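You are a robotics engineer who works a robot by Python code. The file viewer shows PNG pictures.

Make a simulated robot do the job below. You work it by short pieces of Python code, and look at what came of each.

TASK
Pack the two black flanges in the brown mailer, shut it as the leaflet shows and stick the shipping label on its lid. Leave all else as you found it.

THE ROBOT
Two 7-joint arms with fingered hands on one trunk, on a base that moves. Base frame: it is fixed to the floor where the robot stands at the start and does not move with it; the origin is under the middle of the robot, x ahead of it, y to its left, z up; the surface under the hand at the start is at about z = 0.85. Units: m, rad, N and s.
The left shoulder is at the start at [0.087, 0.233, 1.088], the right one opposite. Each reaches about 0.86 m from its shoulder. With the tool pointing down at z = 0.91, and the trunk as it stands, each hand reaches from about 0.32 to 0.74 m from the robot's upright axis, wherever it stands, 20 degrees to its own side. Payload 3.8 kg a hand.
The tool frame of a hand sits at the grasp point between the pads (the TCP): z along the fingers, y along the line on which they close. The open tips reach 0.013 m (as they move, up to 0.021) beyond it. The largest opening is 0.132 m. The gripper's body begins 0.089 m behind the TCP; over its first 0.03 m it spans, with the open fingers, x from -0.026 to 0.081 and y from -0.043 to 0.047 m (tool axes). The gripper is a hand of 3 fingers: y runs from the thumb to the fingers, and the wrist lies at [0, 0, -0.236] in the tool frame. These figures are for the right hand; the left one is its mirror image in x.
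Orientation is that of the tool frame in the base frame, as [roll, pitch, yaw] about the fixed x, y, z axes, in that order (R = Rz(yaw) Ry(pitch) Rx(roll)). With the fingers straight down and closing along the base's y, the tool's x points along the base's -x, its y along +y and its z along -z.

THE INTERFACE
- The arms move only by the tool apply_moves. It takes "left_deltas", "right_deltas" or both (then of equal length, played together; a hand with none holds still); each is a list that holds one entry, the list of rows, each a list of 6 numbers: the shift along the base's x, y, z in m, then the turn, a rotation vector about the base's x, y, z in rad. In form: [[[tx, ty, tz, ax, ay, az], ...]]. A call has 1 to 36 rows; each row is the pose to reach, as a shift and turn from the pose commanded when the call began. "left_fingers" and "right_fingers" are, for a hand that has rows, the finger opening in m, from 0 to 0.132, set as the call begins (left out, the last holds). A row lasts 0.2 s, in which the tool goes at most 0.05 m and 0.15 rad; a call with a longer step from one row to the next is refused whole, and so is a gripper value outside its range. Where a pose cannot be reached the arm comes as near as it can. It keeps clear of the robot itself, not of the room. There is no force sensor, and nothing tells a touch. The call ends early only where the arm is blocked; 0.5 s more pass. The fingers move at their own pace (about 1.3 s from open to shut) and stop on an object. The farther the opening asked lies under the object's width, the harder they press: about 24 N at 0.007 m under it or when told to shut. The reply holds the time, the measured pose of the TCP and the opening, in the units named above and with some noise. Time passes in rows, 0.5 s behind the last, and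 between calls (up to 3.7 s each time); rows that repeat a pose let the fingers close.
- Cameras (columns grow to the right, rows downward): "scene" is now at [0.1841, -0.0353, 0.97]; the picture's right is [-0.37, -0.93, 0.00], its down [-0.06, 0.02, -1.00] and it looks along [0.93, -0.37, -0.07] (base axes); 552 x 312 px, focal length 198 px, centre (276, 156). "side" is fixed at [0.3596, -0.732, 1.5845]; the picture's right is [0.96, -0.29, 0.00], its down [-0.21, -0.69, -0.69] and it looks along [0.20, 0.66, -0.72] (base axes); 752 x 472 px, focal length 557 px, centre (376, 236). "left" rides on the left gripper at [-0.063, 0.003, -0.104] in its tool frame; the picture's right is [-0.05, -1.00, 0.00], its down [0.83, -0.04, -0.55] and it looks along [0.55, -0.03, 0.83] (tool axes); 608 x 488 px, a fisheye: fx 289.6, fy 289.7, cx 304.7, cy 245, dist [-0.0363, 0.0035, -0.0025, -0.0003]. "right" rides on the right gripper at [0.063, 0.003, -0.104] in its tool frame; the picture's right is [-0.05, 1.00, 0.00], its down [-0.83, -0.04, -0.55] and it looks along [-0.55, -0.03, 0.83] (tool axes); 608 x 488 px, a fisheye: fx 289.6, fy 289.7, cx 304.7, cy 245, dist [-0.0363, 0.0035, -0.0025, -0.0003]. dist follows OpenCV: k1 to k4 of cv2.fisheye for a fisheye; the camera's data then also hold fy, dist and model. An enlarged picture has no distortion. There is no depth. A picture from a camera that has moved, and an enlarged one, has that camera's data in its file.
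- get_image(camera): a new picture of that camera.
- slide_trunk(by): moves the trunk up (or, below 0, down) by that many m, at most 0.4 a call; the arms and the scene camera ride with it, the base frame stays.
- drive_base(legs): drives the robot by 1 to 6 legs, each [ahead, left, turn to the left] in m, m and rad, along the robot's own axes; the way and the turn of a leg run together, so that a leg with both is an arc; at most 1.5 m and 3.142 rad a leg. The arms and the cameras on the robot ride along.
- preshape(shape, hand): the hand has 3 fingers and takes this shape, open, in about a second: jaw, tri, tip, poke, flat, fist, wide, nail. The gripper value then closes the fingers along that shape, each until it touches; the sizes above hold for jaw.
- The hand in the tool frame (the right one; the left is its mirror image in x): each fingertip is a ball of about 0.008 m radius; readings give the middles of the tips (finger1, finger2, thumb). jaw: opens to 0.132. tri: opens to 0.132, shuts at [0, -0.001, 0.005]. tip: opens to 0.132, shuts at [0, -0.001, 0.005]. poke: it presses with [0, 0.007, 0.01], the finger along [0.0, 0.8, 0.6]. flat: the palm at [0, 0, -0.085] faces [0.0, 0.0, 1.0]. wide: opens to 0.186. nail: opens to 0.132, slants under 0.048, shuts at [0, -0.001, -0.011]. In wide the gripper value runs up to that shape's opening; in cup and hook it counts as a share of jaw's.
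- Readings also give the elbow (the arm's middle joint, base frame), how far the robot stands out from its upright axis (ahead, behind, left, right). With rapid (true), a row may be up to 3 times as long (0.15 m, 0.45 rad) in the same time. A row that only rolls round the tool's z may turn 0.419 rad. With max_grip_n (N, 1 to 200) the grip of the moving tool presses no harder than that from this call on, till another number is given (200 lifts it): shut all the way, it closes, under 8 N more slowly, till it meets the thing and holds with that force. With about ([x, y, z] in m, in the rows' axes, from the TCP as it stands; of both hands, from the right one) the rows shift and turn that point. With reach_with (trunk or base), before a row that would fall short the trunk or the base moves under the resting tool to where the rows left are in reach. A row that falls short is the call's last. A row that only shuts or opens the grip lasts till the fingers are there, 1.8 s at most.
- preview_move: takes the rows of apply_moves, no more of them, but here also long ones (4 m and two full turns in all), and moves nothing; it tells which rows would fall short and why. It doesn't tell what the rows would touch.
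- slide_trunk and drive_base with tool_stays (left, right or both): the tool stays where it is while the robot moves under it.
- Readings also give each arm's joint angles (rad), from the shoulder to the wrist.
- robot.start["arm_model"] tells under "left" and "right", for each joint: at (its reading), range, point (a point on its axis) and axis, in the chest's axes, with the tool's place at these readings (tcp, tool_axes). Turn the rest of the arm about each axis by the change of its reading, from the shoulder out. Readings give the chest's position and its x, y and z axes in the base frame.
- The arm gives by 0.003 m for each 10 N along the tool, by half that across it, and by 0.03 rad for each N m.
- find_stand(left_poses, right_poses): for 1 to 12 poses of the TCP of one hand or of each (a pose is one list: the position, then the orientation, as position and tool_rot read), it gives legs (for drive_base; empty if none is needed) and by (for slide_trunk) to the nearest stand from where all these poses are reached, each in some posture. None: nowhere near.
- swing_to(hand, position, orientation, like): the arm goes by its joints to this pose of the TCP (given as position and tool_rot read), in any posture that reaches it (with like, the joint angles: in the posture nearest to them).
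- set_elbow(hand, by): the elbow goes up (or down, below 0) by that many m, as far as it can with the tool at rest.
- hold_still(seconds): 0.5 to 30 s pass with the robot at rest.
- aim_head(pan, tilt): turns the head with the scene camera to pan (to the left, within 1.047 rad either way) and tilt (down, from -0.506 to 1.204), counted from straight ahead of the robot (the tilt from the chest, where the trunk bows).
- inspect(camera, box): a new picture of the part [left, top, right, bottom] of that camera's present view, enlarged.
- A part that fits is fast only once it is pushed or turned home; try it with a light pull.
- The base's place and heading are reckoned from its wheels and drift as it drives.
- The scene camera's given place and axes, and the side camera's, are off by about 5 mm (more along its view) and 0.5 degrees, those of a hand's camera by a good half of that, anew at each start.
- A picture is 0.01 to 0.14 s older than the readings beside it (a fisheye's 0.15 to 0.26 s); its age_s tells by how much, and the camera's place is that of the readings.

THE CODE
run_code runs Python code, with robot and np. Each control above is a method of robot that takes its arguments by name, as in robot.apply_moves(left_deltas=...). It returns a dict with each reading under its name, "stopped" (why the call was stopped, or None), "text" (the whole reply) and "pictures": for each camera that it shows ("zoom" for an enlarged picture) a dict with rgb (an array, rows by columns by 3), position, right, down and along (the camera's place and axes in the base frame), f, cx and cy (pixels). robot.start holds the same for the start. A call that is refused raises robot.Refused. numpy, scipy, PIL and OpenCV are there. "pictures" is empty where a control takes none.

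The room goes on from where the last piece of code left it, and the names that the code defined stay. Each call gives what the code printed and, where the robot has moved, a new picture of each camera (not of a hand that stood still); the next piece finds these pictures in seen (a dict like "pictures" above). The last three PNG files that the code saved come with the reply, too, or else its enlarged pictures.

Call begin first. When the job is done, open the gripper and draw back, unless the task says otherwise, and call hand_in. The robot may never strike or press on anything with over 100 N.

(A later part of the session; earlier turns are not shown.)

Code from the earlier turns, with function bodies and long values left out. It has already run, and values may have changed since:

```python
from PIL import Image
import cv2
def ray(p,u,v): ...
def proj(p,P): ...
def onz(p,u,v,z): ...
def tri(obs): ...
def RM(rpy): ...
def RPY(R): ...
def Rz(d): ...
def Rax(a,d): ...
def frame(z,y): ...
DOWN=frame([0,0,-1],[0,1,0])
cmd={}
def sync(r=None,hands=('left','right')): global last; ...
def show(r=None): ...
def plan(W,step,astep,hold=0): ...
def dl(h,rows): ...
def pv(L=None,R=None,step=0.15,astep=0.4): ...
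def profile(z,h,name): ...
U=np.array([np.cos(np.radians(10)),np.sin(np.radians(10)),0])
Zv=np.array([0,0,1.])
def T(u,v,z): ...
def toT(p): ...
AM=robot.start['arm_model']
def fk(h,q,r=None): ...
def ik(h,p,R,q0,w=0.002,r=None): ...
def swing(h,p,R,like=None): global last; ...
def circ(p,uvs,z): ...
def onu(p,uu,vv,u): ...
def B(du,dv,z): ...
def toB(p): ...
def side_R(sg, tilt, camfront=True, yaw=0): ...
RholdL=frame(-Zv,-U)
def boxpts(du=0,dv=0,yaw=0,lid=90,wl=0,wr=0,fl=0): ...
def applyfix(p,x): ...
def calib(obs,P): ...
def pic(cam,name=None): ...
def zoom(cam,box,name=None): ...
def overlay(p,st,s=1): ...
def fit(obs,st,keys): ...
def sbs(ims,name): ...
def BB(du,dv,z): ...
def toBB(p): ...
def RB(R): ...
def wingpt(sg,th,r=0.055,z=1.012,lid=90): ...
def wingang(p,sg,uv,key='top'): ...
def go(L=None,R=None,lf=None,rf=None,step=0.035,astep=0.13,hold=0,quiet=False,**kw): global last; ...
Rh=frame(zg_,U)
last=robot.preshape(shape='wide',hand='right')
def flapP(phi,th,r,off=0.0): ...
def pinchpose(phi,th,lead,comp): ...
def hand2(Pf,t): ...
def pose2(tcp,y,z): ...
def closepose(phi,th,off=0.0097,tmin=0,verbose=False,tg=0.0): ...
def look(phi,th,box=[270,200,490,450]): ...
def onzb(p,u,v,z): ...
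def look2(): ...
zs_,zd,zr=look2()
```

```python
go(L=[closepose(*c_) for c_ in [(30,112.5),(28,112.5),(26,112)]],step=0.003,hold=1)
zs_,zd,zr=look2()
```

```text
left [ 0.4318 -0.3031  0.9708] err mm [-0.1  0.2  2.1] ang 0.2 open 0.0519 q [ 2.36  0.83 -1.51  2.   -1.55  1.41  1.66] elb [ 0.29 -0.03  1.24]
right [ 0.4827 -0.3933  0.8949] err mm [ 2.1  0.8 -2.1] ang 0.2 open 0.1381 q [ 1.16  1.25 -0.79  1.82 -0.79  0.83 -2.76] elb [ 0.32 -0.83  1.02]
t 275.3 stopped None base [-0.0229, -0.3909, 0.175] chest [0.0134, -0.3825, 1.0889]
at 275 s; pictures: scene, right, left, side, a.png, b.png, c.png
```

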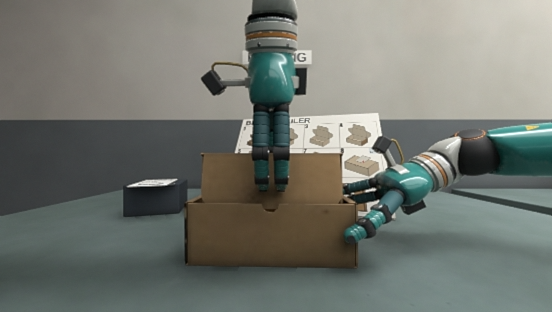

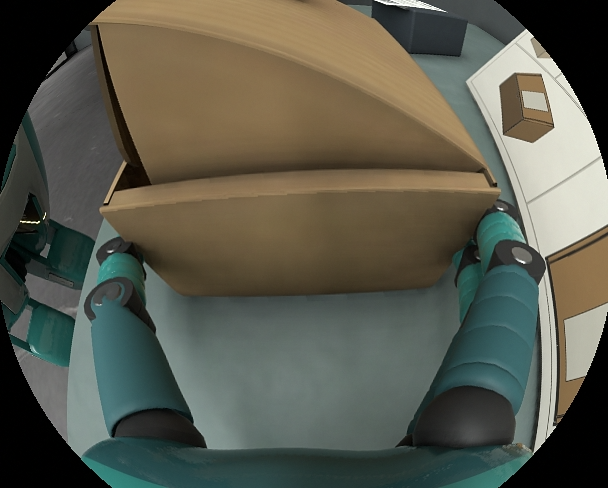

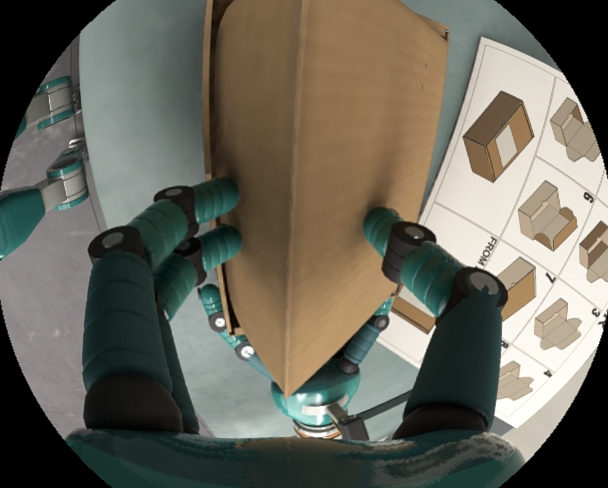

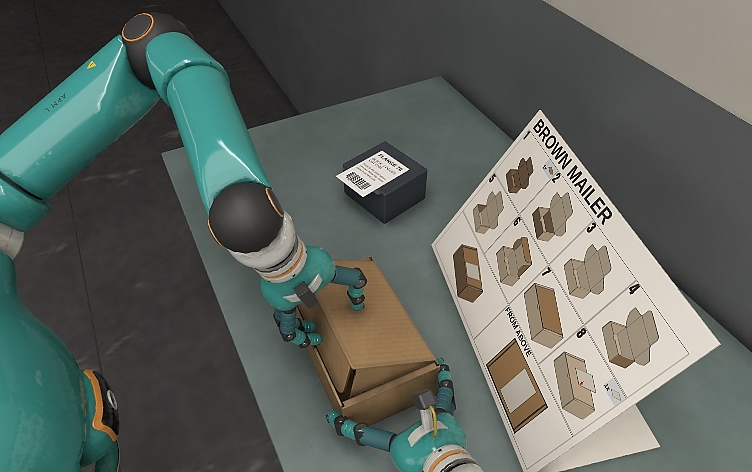

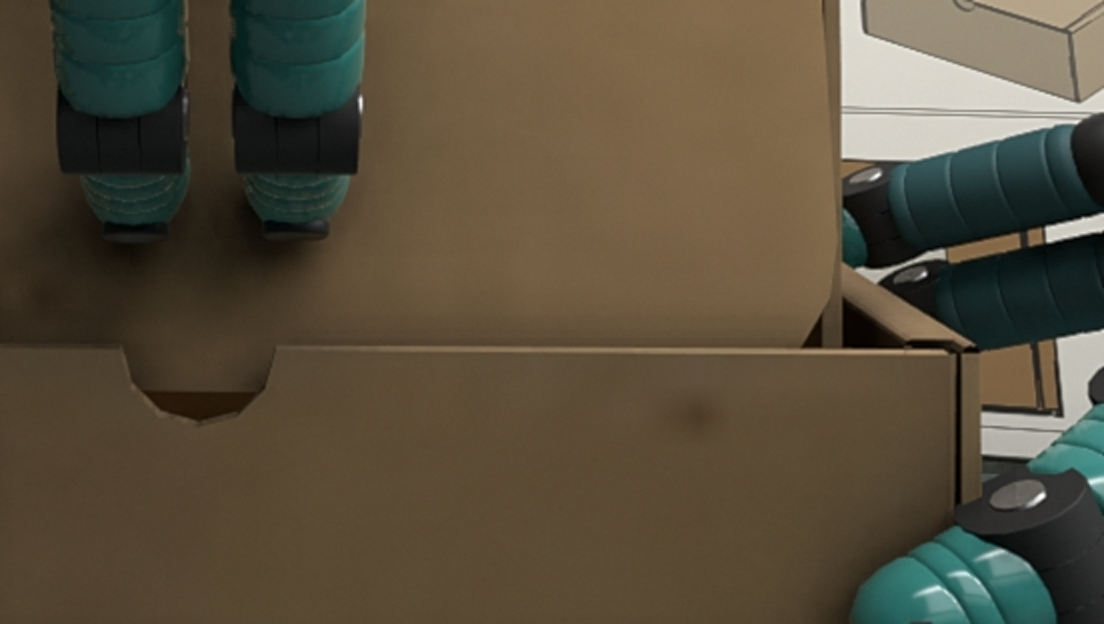

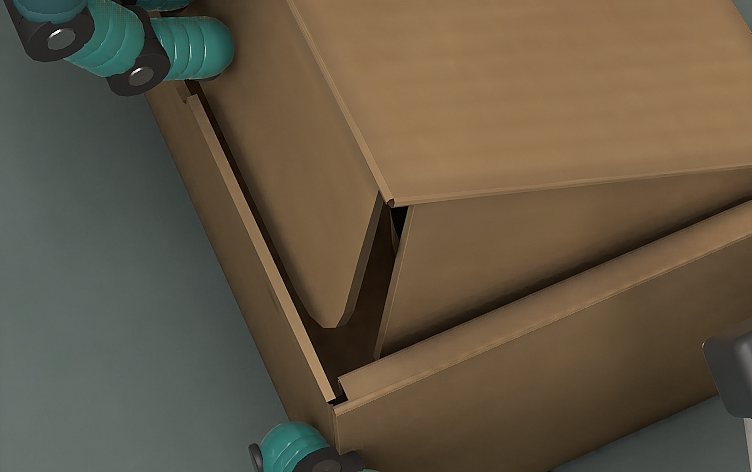

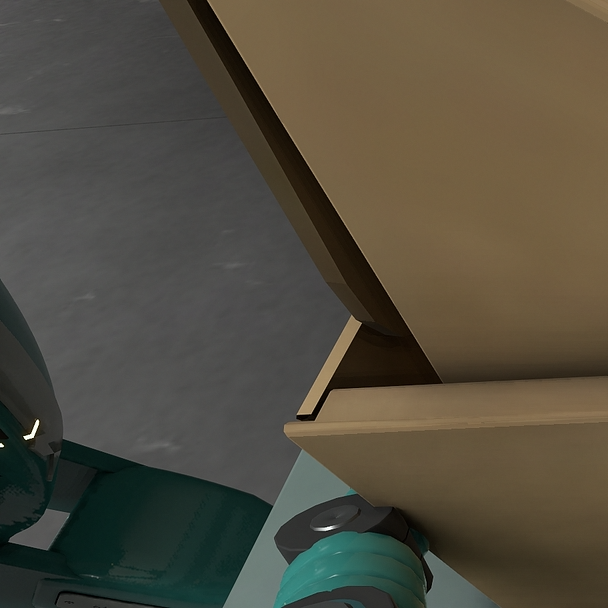

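```python
p,R_=cmd['left'];Pt=toBB(p+R_@np.array([0,-0.0345,0.004]))[[0,2]];t0=np.degrees(np.arccos(-R_[2,2]));print(Pt,t0)
def thumbpose(Pt,t):
    t=np.radians(t);z=np.array([np.sin(t),-np.cos(t)]);y=np.array([-np.cos(t),-np.sin(t)])
    return pose2(Pt+0.0345*y-0.004*z,y,z)
def rot_h(P,d):
    d=np.radians(d);q=P-[0,.933];return np.array([q[0]*np.cos(d)-q[1]*np.sin(d),q[0]*np.sin(d)+q[1]*np.cos(d)])+[0,.933]
W=[]
for d,t in [(2,t0-5),(4,t0-10),(7,t0-16),(10,4),(13,0),(16,-3),(19,-5),(22,-6)]:
    P=rot_h(Pt,d);W.append(thumbpose(P,t));print(d,P,P+0.068*np.array([-np.cos(np.radians(t)),-np.sin(np.radians(t))]))
pv(L=W)
go(L=W,step=0.004,astep=0.06,hold=1)
z1,z0,r=look(5,95)
```

```text
[-0.0682  0.977 ] 20.4523031677754
2 [-0.0697  0.9746] [-0.1352  0.9565]
4 [-0.0711  0.9722] [-0.1379  0.9598]
7 [-0.073   0.9684] [-0.1408  0.9631]
10 [-0.0748  0.9645] [-0.1426  0.9598]
13 [-0.0763  0.9606] [-0.1443  0.9606]
16 [-0.0777  0.9565] [-0.1456  0.9601]
19 [-0.0788  0.9524] [-0.1465  0.9584]
22 [-0.0797  0.9483] [-0.1473  0.9554]
every row is in reach
left fingertips at the last pose, as now bent (base frame): [[0.385, -0.298, 0.955], [0.389, -0.322, 0.955], [0.455, -0.3, 0.949]]
left [ 0.423  -0.3039  0.9564] err mm [2.7 1.3 0.5] ang 0.7 open 0.0519 q [ 2.21  0.76 -1.44  1.66 -1.18  1.52  1.33] elb [ 0.3  -0.04  1.2 ]
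right [ 0.4829 -0.393   0.8947] err mm [ 2.3  1.1 -2.3] ang 0.3 open 0.138 q [ 1.15  1.24 -0.8   1.8  -0.8   0.83 -2.78] elb [ 0.32 -0.83  1.02]
t 278.2 stopped None base [-0.0229, -0.3909, 0.175] chest [0.0118, -0.3825, 1.096]
at 278 s; pictures: scene, left, side, a.png, b.png, c.png
```

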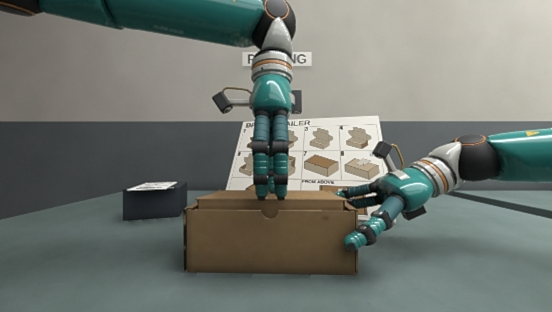

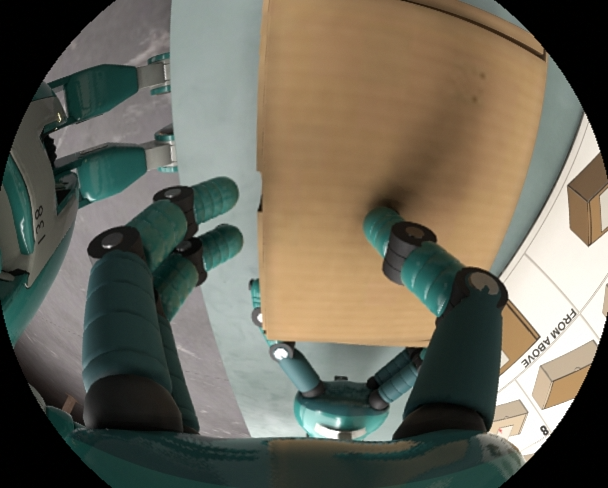

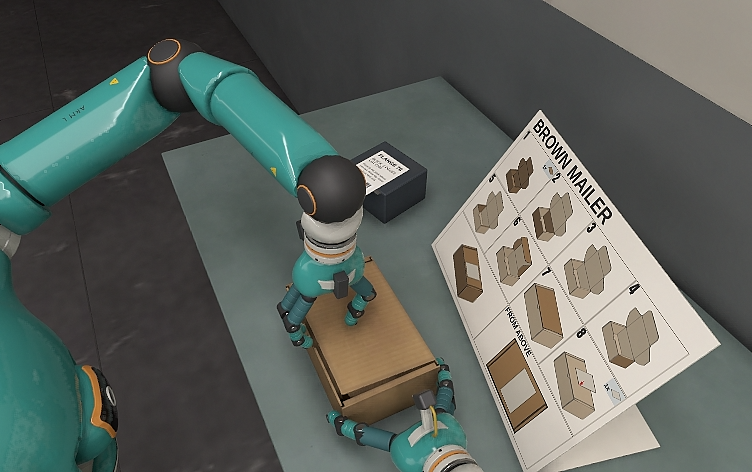

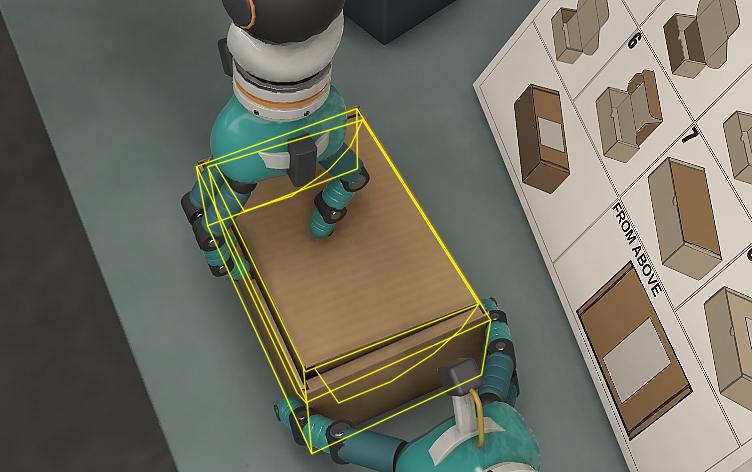

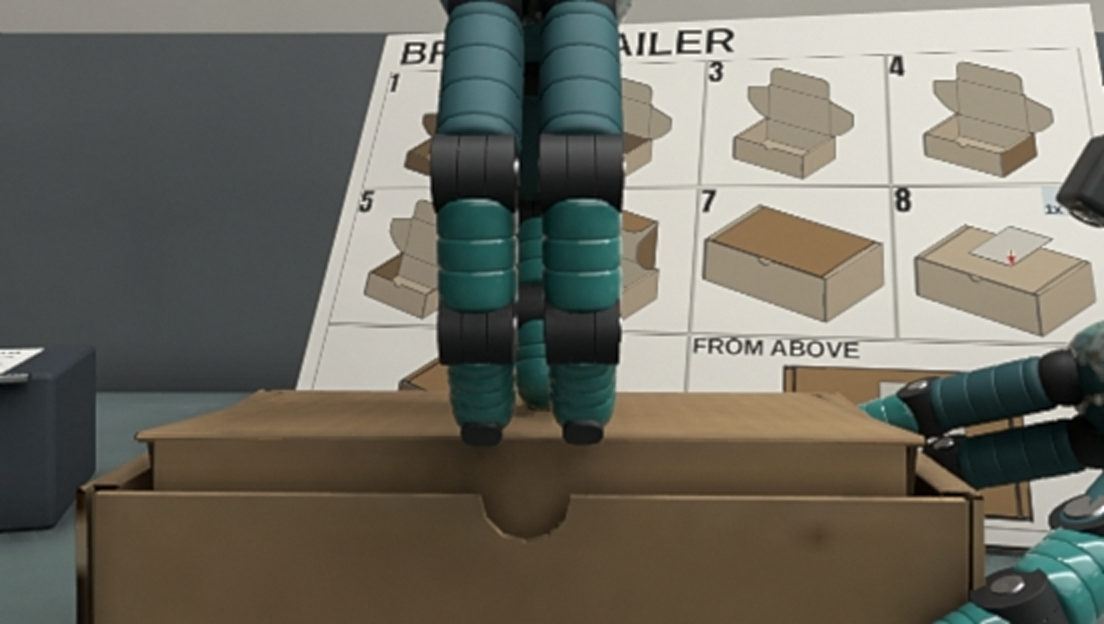

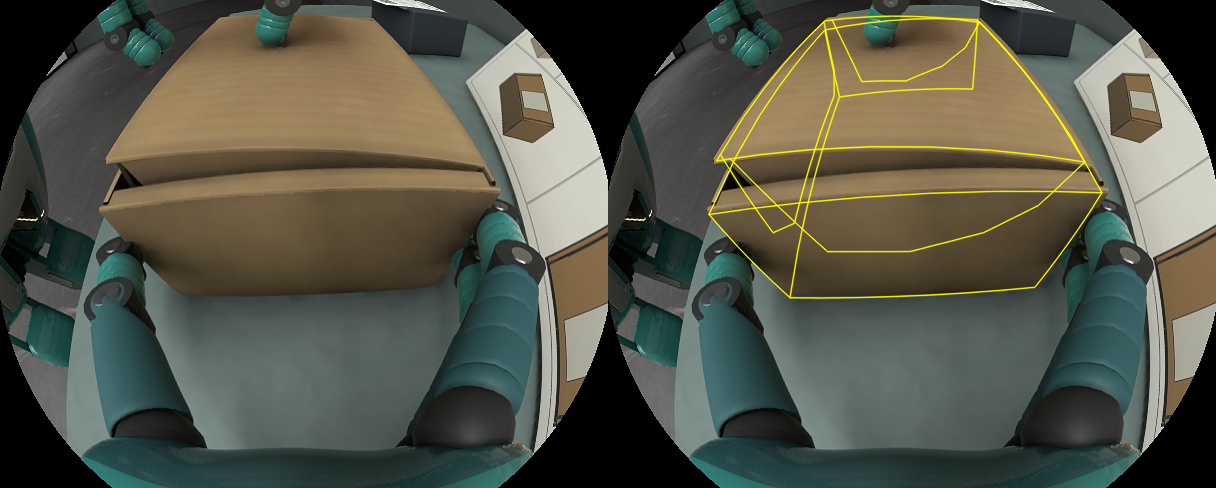

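```python
P=rot_h(Pt,22)
go(L=[thumbpose(P+[-0.0008,-0.004],-6),thumbpose(P+[-0.001,-0.009],-6)],step=0.002,hold=5);print(last['left_fingertips'])
z1,z0,r=look(0,90)
```

```text
left [ 0.4222 -0.3058  0.9469] err mm [ 2.9 -0.5  0. ] ang 0.6 open 0.0522 q [ 2.2   0.76 -1.45  1.67 -1.2   1.51  1.34] elb [ 0.3  -0.04  1.2 ]
right [ 0.4829 -0.393   0.8948] err mm [ 2.3  1.1 -2.2] ang 0.3 open 0.138 q [ 1.15  1.24 -0.8   1.8  -0.8   0.83 -2.78] elb [ 0.32 -0.83  1.02]
t 280.6 stopped None base [-0.0229, -0.3909, 0.175] chest [0.0118, -0.3824, 1.096]
[[-0.0122, 0.0346, 0.0048], [0.0121, 0.0341, 0.0051], [-0.0003, -0.035, 0.0025]]
at 281 s; pictures: scene, left, side, a.png, b.png, c.png
```

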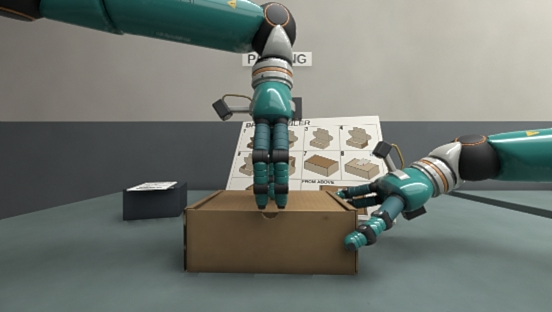

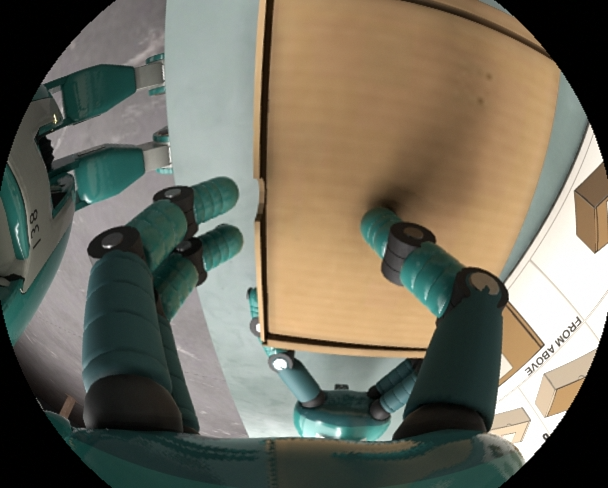

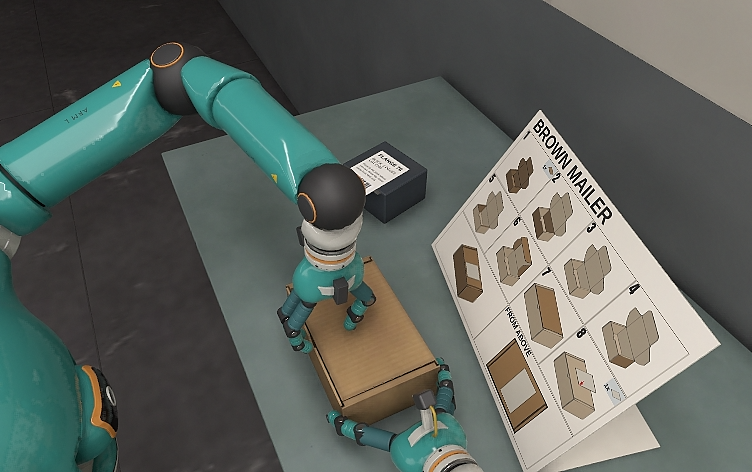

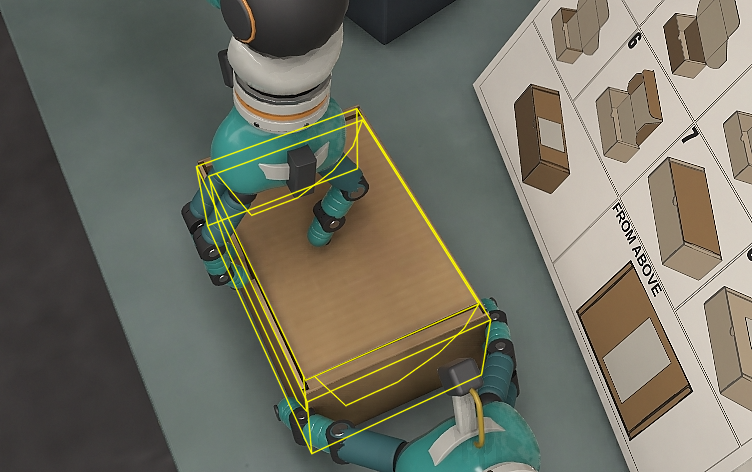

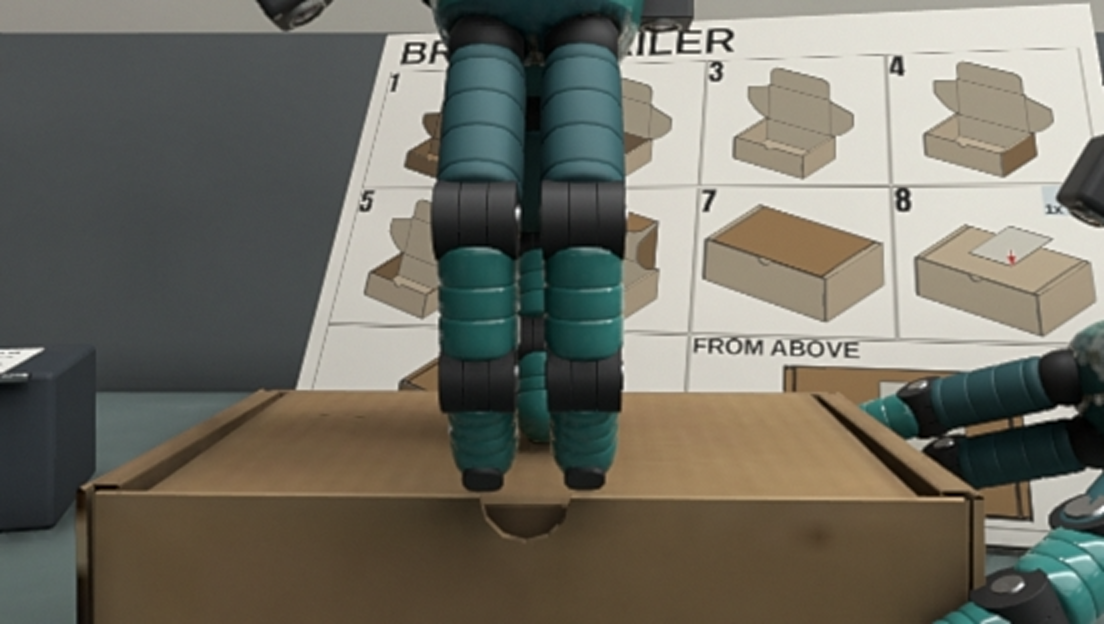

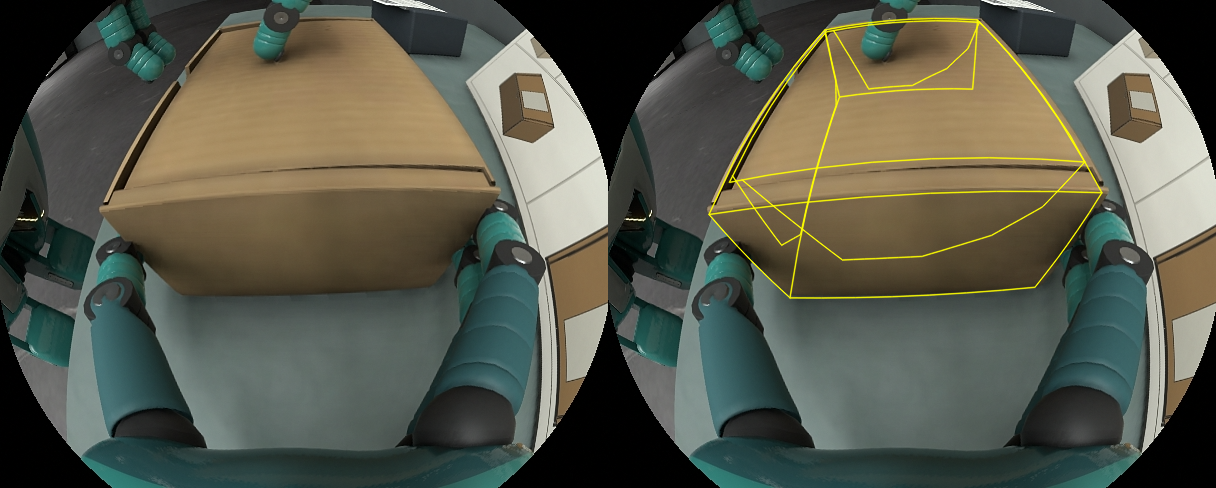

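```python
go(L=[thumbpose(P+[-0.001,0.003],-6)],step=0.002,hold=3)
z0=zoom('scene',[180,115,370,235]);A1=z0['rgb']
go(L=[thumbpose(P+[-0.001,0.03],-6)],step=0.006,hold=10)
z1,z0,r=look(0,90)
sbs([A1,z0['rgb']],'a.png')
```

```text
left [ 0.4197 -0.3054  0.9588] err mm [ 0.4 -0.1 -0.1] ang 0.6 open 0.0517 q [ 2.21  0.76 -1.44  1.66 -1.18  1.53  1.34] elb [ 0.31 -0.04  1.2 ]
right [ 0.483  -0.3931  0.8948] err mm [ 2.4  1.  -2.2] ang 0.4 open 0.142 q [ 1.15  1.24 -0.8   1.8  -0.8   0.83 -2.78] elb [ 0.32 -0.83  1.02]
t 282.5 stopped None base [-0.0229, -0.3909, 0.175] chest [0.0118, -0.3824, 1.096]
left [ 0.4212 -0.3047  0.9867] err mm [1.9 0.6 0.8] ang 0.6 open 0.0517 q [ 2.25  0.77 -1.41  1.63 -1.14  1.58  1.33] elb [ 0.3  -0.04  1.21]
right [ 0.483  -0.3932  0.8948] err mm [ 2.4  0.9 -2.2] ang 0.4 open 0.142 q [ 1.15  1.24 -0.8   1.8  -0.8   0.83 -2.78] elb [ 0.32 -0.83  1.02]
t 285.6 stopped None base [-0.0229, -0.3909, 0.175] chest [0.0118, -0.3824, 1.096]
at 286 s; pictures: scene, right, left, side, b.png, c.png, a.png
```

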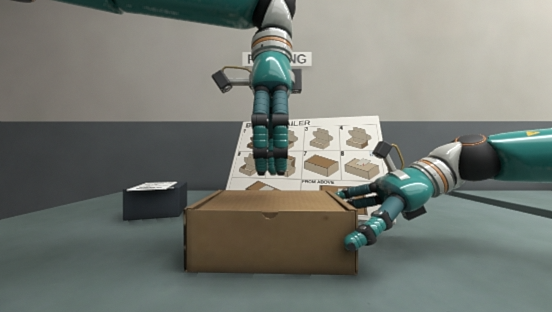

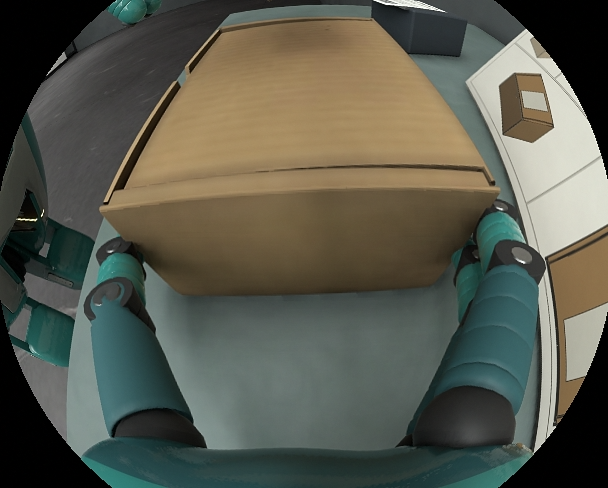

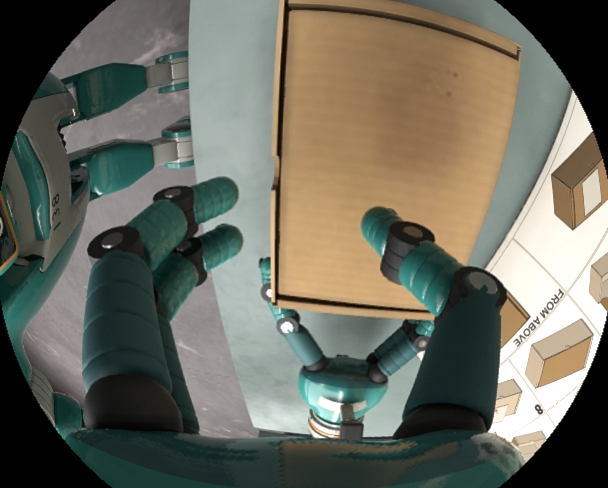

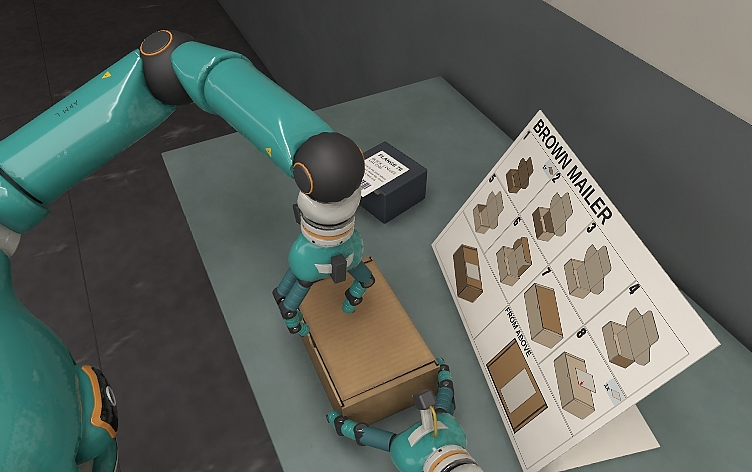

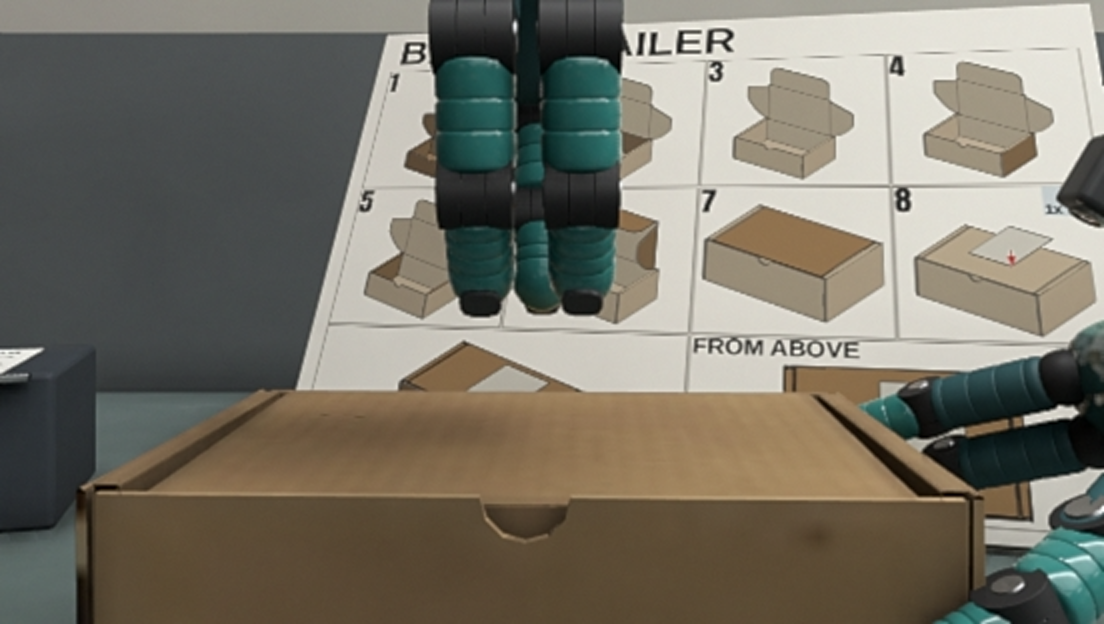

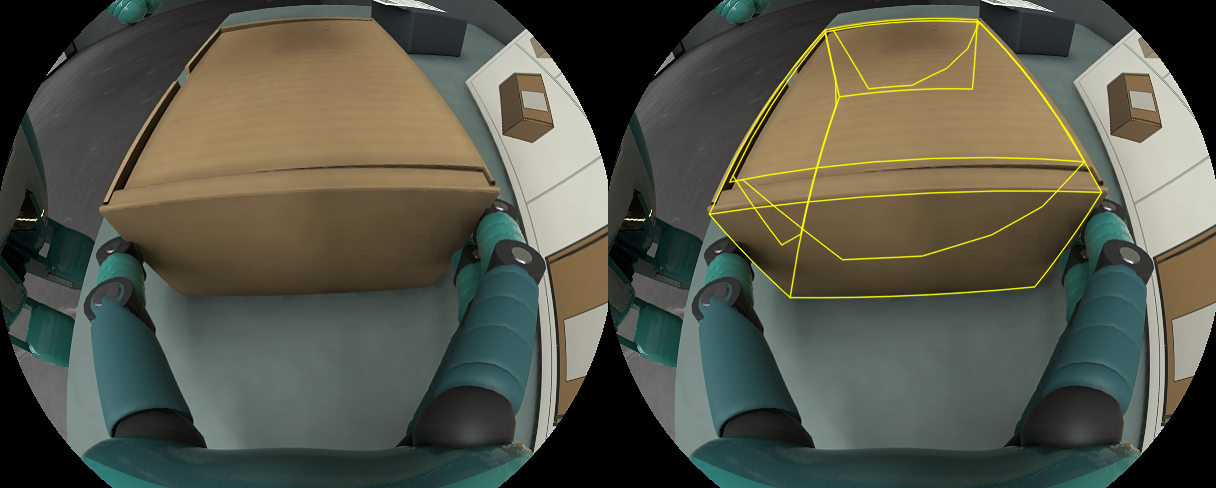

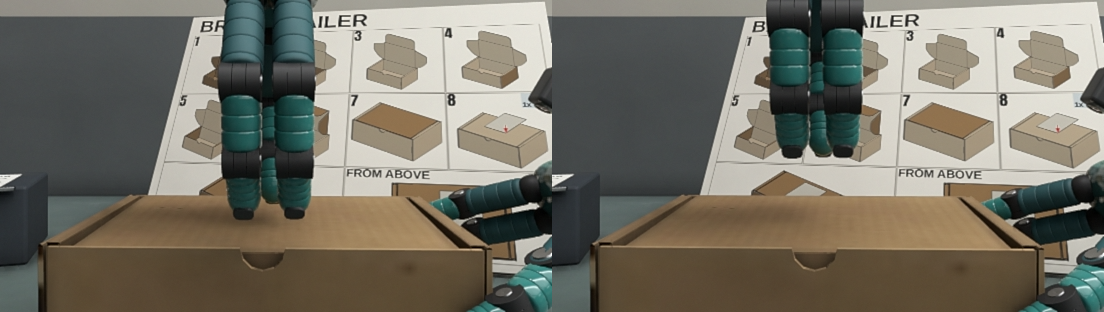

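```python
go(R=[(None,None)],rf=0.172,hold=3,max_grip_n=200,quiet=True)
go(R=[(BB(-0.07,-0.17,0.93),RB(Rh)),(BB(-0.09,-0.21,0.99),RB(Rh))],step=0.02,quiet=True)
LU=np.array([np.cos(np.radians(25.6)),np.sin(np.radians(25.6)),0]);LV=np.array([-LU[1],LU[0],0])
LF=np.array([0.535,0.0065,0.926])
# hand pointing along the label, slightly down, closing axis vertical-ish, thumb on top
def labR(pitch,thumbtop=True,d=LU):
    z=d*np.cos(np.radians(pitch))-Zv*np.sin(np.radians(pitch))
    return frame(z,-Zv if thumbtop else Zv)
for tt in (True,False):
    for pit in (0,15,30): print(tt,pit,ik('left',LF+0.005*LU,labR(pit,tt),last['left_joint angles']))
go(L=[(BB(-0.11,0.05,1.05),RB(RholdL)),(LF-0.05*LU+0.10*Zv,Rax(LV,-30)@Rz(115.6)@DOWN)],lf=0.06,hold=1)
zl=zoom('left',[150,60,480,390],'a.png')
z0=zoom('scene',[105,160,205,230],'b.png')
z1=zoom('side',[320,130,440,230],'c.png')
```

```text
True 0 (array([ 2.3114,  0.7944, -2.5156,  2.0434, -2.8123,  1.7118,  2.7028]), np.float64(0.037793767475725625))
True 15 (array([ 2.441 ,  0.9971, -2.5156,  2.1308, -2.8123,  1.3744,  2.5214]), np.float64(0.018545679260900873))
True 30 (array([ 1.8227,  1.3916, -1.5682,  2.1444, -2.7021,  1.2881,  1.7936]), np.float64(7.532241290875657e-05))
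False 0 (array([ 2.3114,  0.7945, -2.5156,  2.0436, -2.8123,  1.7121, -0.4385]), np.float64(0.03783283962022354))
False 15 (array([ 2.4409,  0.9972, -2.5156,  2.1309, -2.8123,  1.3747, -0.6199]), np.float64(0.01857881114908756))
False 30 (array([ 2.5406,  1.1507, -2.5156,  2.124 , -2.6937,  1.0562, -0.8279]), np.float64(8.857979549680112e-05))
left [ 0.4912 -0.0151  1.0264] err mm [1.3 0.  0.4] ang 0.4 open 0.0591 q [ 2.21  1.46 -1.48  1.96 -1.71  1.41  1.28] elb [0.15 0.13 1.22]
right [ 0.4753 -0.5082  0.989 ] err mm [-1.2  0.7 -1. ] ang 0.2 open 0.1679 q [ 0.91  1.49 -0.38  1.8  -0.59  1.13 -2.81] elb [ 0.26 -0.89  1.07]
t 293.2 stopped None base [-0.0229, -0.3909, 0.175] chest [0.012, -0.3831, 1.0961]
at 293 s; pictures: scene, right, left, side, a.png, b.png, c.png
```

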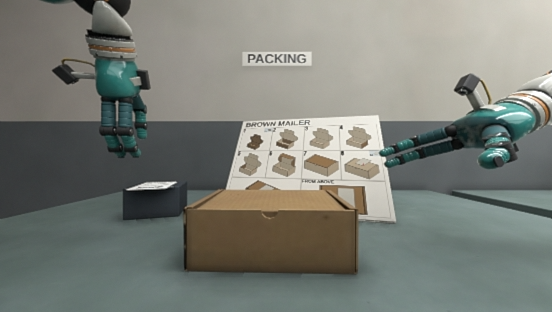

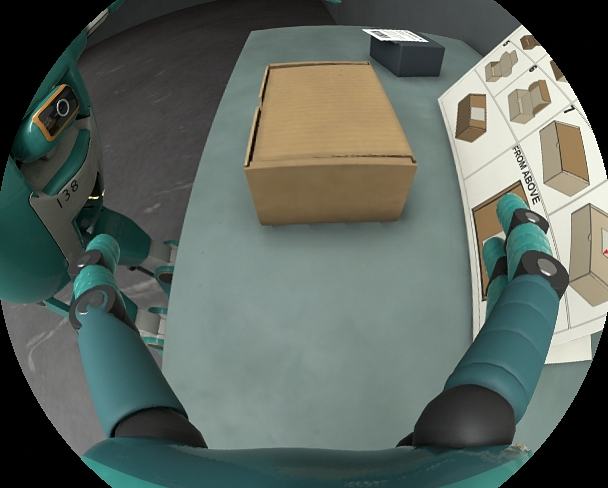

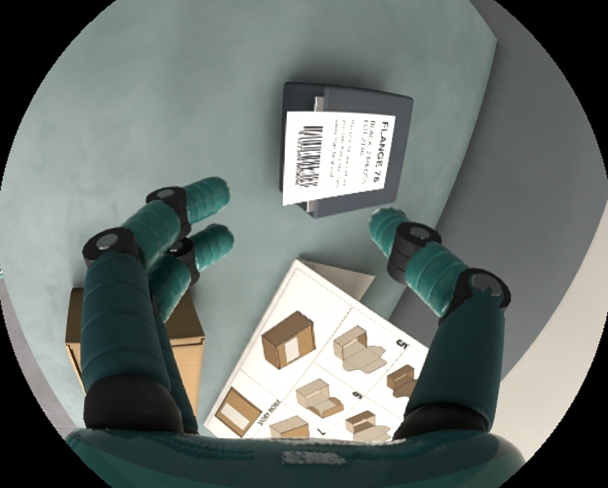

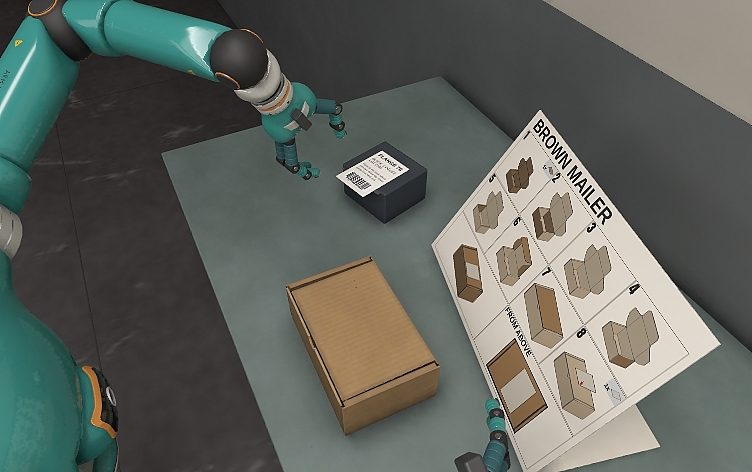

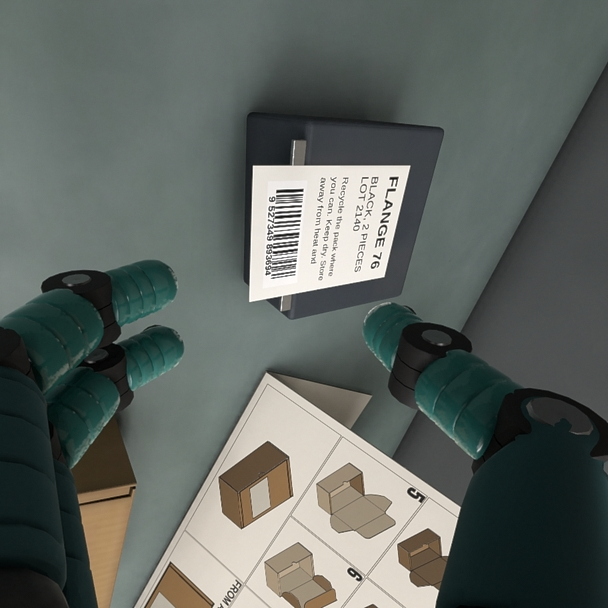

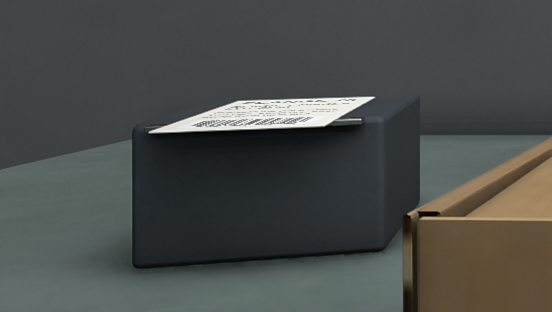

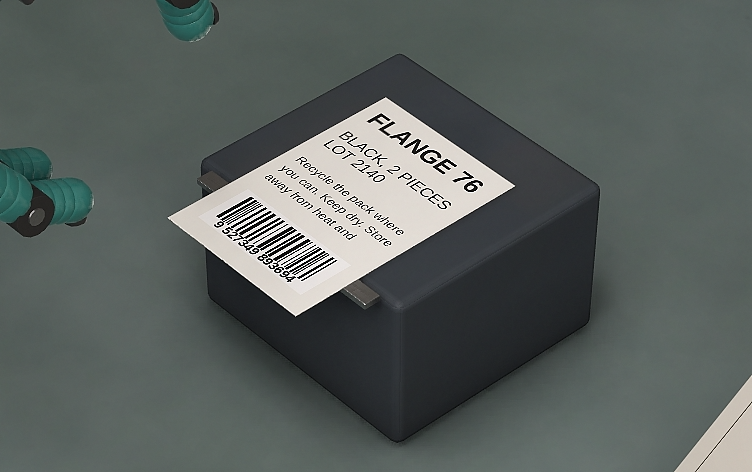

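```python
lab={}
for k,o in dict(FL=[(zl,253,166),(z1,167,217),(z0,147,132)],FR=[(zl,249,301),(z1,296,316),(z0,324,125)],BR=[(zl,386,280),(z1,515,186),(z0,375,96)],BL=[(zl,410,166),(z1,385,97)],barL=[(zl,291,140),(z1,197,181)],barR=[(zl,280,312),(z1,366,307)]).items():
    lab[k],e=tri(o);print(k,lab[k],e)
d=(lab['BL']+lab['BR']-lab['FL']-lab['FR'])/2;print(np.linalg.norm(d),np.degrees(np.arctan2(d[1],d[0])),np.linalg.norm(lab['FL']-lab['FR']),((lab['barL']+lab['barR']-lab['FL']-lab['FR'])/2)@LU)
rb=dict(last);rb['chest position']=np.array(last['chest position'])-0.12*U
rng=np.random.default_rng(0)
def sols(h,p,R,r=None,n=25):
    out=[];rg=np.array(AM[h]['range'])
    for i in range(n):
        q,e=ik(h,p,R,rng.uniform(rg[:,0],rg[:,1])*0.6+0.4*np.array([1.2,0.8,-0.5,1.6,0,0.3,0]),w=0.0005,r=r)
        if e<5e-4: out.append((q,toT(fk(h,q,r)[2][3])))
    return sorted(out,key=lambda s:s[1][2])
for q,el in sols('left',LF+0.005*LU,labR(5,False),rb): print('pick',np.round(q,2),np.round(el,2))
for q,el in sols('left',BB(-0.12,-0.02,0.96),labR(16,False,U),rb): print('place',np.round(q,2),np.round(el,2))
```

```text
FL [0.5142 0.0341 0.9243] [array([2.5, 3.4]), array([-3.9, -2.2]), array([-0.7,  3.1])]
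FR [ 0.5462 -0.0351  0.9244] [array([2.6, 2.5]), array([-3.5, -1. ]), array([-0.9,  3.3])]
BR [0.6492 0.0116 0.9258] [array([-0.8, -0.2]), array([-0.8, -3.2]), array([1.4, 0.6])]
BL [0.6188 0.0831 0.9216] [array([-0.3,  0.1]), array([ 0.1, -0.5])]
barL [0.5322 0.0567 0.9177] [array([2.4, 0.5]), array([-2.3,  2.2])]
barR [ 0.5737 -0.0362  0.9214] [array([1.3, 0.2]), array([-1.5,  1.6])]
0.11431687066211293 24.75359388059585 0.07627161192837206 0.02521733114342929
pick [ 0.94  0.08  0.24  1.64 -0.46 -0.68  0.36] [ 0.04 -0.15  0.82]
pick [ 0.92  0.17  0.15  1.64 -0.48 -0.73  0.49] [ 0.04 -0.12  0.82]
pick [ 1.   -0.08  0.44  1.64 -0.39 -0.61  0.07] [ 0.04 -0.2   0.82]
pick [ 0.91  0.31  0.01  1.63 -0.49 -0.8   0.68] [ 0.04 -0.08  0.82]
pick [ 0.91  0.31  0.01  1.63 -0.49 -0.8   0.69] [ 0.04 -0.08  0.82]
pick [ 0.91  0.35 -0.03  1.64  2.65  0.82 -2.41] [ 0.04 -0.07  0.83]
pick [ 1.1  -0.24  0.66  1.65 -0.27 -0.54 -0.26] [ 0.04 -0.25  0.84]
pick [ 0.93  0.48 -0.17  1.64  2.67  0.88 -2.24] [ 0.05 -0.04  0.84]
pick [ 1.17 -0.31  0.81  1.65 -0.18 -0.52 -0.48] [ 0.05 -0.27  0.86]
pick [ 1.22 -0.35  0.9   1.65 -0.12 -0.51 -0.61] [ 0.05 -0.29  0.87]
pick [ 1.22 -0.35  0.9   1.65 -0.12 -0.51 -0.61] [ 0.05 -0.29  0.87]
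pick [ 0.98  0.67 -0.38  1.64 -0.43 -0.98  1.14] [0.06 0.01 0.88]
pick [ 1.13  0.9  -0.73  1.65  2.8   1.09 -1.68] [0.08 0.05 0.94]
pick [ 1.15  0.92 -0.76  1.65 -0.34 -1.1   1.48] [0.08 0.05 0.95]
pick [ 1.17  0.94 -0.8   1.65  2.81  1.11 -1.63] [0.09 0.05 0.95]
pick [ 1.17  0.94 -0.8   1.65  2.81  1.11 -1.63] [0.09 0.05 0.95]
pick [ 1.19  0.95 -0.84  1.65 -0.32 -1.12  1.54] [0.09 0.06 0.96]
pick [ 1.36  1.05 -1.12  1.66 -0.25 -1.17  1.73] [0.1  0.06 1.01]
place [ 0.8  -0.29 -0.44  2.04 -0.78 -1.29  0.37] [-0.04 -0.27  0.81]
place [ 0.91 -0.1  -0.54  2.05 -0.69 -1.45  0.55] [ 0.   -0.22  0.81]
place [ 0.79 -0.32 -0.43  2.04 -0.79 -1.27  0.35] [-0.05 -0.28  0.81]
place [ 0.77 -0.35 -0.41  2.04 -0.8  -1.24  0.32] [-0.05 -0.29  0.81]
place [ 0.77 -0.35 -0.41  2.04 -0.8  -1.24  0.32] [-0.05 -0.29  0.81]
place [ 0.77 -0.35 -0.41  2.04 -0.8  -1.24  0.32] [-0.05 -0.29  0.81]
place [ 0.77 -0.35 -0.41  2.04 -0.8  -1.24  0.32] [-0.05 -0.29  0.81]
place [ 0.93 -0.06 -0.56  2.05 -0.67 -1.48  0.58] [ 0.01 -0.22  0.81]
place [ 0.96 -0.02 -0.59  2.05 -0.65 -1.51  0.63] [ 0.02 -0.21  0.82]
place [ 0.96 -0.01 -0.59  2.05 -0.64 -1.52  0.63] [ 0.03 -0.2   0.82]
place [ 0.98  0.01 -0.61  2.05  2.51  1.53 -2.48] [ 0.03 -0.2   0.82]
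place [ 0.98  0.01 -0.61  2.05 -0.63 -1.53  0.66] [ 0.03 -0.2   0.82]
place [ 1.05  0.11 -0.67  2.05 -0.56 -1.61  0.76] [ 0.06 -0.18  0.83]
place [ 1.09  0.16 -0.71  2.06  2.62  1.64 -2.32] [ 0.07 -0.16  0.84]
place [ 1.18  0.26 -0.8   2.06 -0.44 -1.71  0.96] [ 0.1  -0.14  0.87]
place [ 1.37  0.42 -0.99  2.07 -0.25 -1.8   1.22] [ 0.14 -0.11  0.92]
place [ 1.58  0.53 -1.19  2.07 -0.06 -1.85  1.49] [ 0.17 -0.1   0.99]
place [ 1.58  0.53 -1.2   2.07 -0.06 -1.85  1.49] [ 0.17 -0.1   0.99]
place [ 1.64  0.56 -1.26  2.08 -0.   -1.85  1.57] [ 0.18 -0.1   1.01]
place [ 1.66  0.56 -1.27  2.08  0.01 -1.85  1.58] [ 0.18 -0.1   1.01]
place [ 1.84  0.6  -1.46  2.08  0.16 -1.83  1.79] [ 0.19 -0.1   1.07]
place [ 2.07  0.6  -1.69  2.08 -2.81  1.77 -1.1 ] [ 0.19 -0.12  1.14]
place [ 2.57  0.39 -2.19  2.07 -2.49  1.48 -0.57] [ 0.14 -0.22  1.27]
at 293 s; pictures: none, as the robot has not moved
```

```python
last=robot.drive_base(legs=[[-0.12,-0.08,0]]); sync(); show()
LU=np.array([np.cos(np.radians(25)),np.sin(np.radians(25)),0]);LV=np.array([-LU[1],LU[0],0])
LF=(lab['FL']+lab['FR'])/2;LF[2]=0.925
Rk=labR(5,False,LU)
pre=LF-0.06*LU+0.10*Zv
q1,e=ik('left',pre,Rk,[1.5,1.1,-1.2,1.66,-0.2,-1.18,1.8]);print(q1,e)
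q0=np.array(last['left_joint angles'])
for s in np.linspace(0,1,9):
    a,b,pp=fk('left',q0+(q1-q0)*s);print(toT(a),toT(b[:,2]),toT(pp[3]),toT(pp[5]))
for P_,R_ in [(LF+0.008*LU,Rk),(BB(-0.12,-0.02,0.96),labR(16,False,U))]:
    q,e=ik('left',P_,R_,q1);print(q,e,toT(fk('left',q)[2][3]))
```

```text
left [ 0.3859 -0.1157  1.0258] err mm [0. 0. 0.] ang 0.0 open 0.0591 q [ 2.21  1.46 -1.48  1.96 -1.71  1.41  1.28] elb [0.05 0.02 1.21]
right [ 0.3707 -0.6087  0.9901] err mm [0. 0. 0.] ang 0.0 open 0.1679 q [ 0.91  1.49 -0.38  1.8  -0.59  1.13 -2.81] elb [ 0.16 -0.99  1.07]
t 294.9 stopped None base [-0.128, -0.4918, 0.178] chest [-0.0935, -0.4841, 1.0949]
[ 1.4812  1.4561 -1.1737  2.0351 -0.0258 -1.1951  1.7468] 1.3700607862633022e-05
[ 0.3598 -0.1815  1.0263] [ 0.4861  0.1321 -0.8639] [0.0531 0.0163 1.2162] [ 0.2449 -0.2128  1.2305]
[ 0.3509 -0.2676  1.0017] [ 0.4308 -0.2504 -0.8671] [0.0561 0.0199 1.202 ] [ 0.2491 -0.2085  1.2066]
[ 0.343  -0.3401  1.0126] [ 0.3858 -0.5769 -0.72  ] [0.0578 0.0238 1.1877] [ 0.2519 -0.2038  1.1827]
[ 0.3495 -0.3841  1.0487] [ 0.4084 -0.7846 -0.4666] [0.0582 0.0278 1.1733] [ 0.253  -0.1987  1.159 ]
[ 0.3757 -0.3902  1.0912] [ 0.5206 -0.833  -0.1872] [0.0574 0.032  1.159 ] [ 0.2527 -0.1933  1.1355]
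[ 0.4161 -0.3564  1.1195] [ 0.6992 -0.7143  0.0305] [0.0552 0.0363 1.1449] [ 0.2508 -0.1876  1.1123]
[ 0.456  -0.2891  1.1185] [ 0.8823 -0.4545  0.1226] [0.0518 0.0407 1.131 ] [ 0.2475 -0.1816  1.0895]
[ 0.4771 -0.2009  1.0842] [ 0.9916 -0.1077  0.0716] [0.0472 0.0452 1.1176] [ 0.2428 -0.1754  1.0673]
[ 0.4641 -0.1081  1.025 ] [ 0.9623  0.2578 -0.0871] [0.0413 0.0497 1.1046] [ 0.2367 -0.169   1.0456]
[ 1.3854  1.2322 -1.2365  1.6434 -0.2533 -1.013   1.8961] 1.9729319677671565e-05 [0.0767 0.0185 1.044 ]
[ 1.6205  0.8344 -1.2907  2.2648  0.0433 -1.7647  1.633 ] 2.9109880916384924e-05 [ 0.159  -0.096   1.0338]
at 295 s; pictures: scene, right, left, side
```

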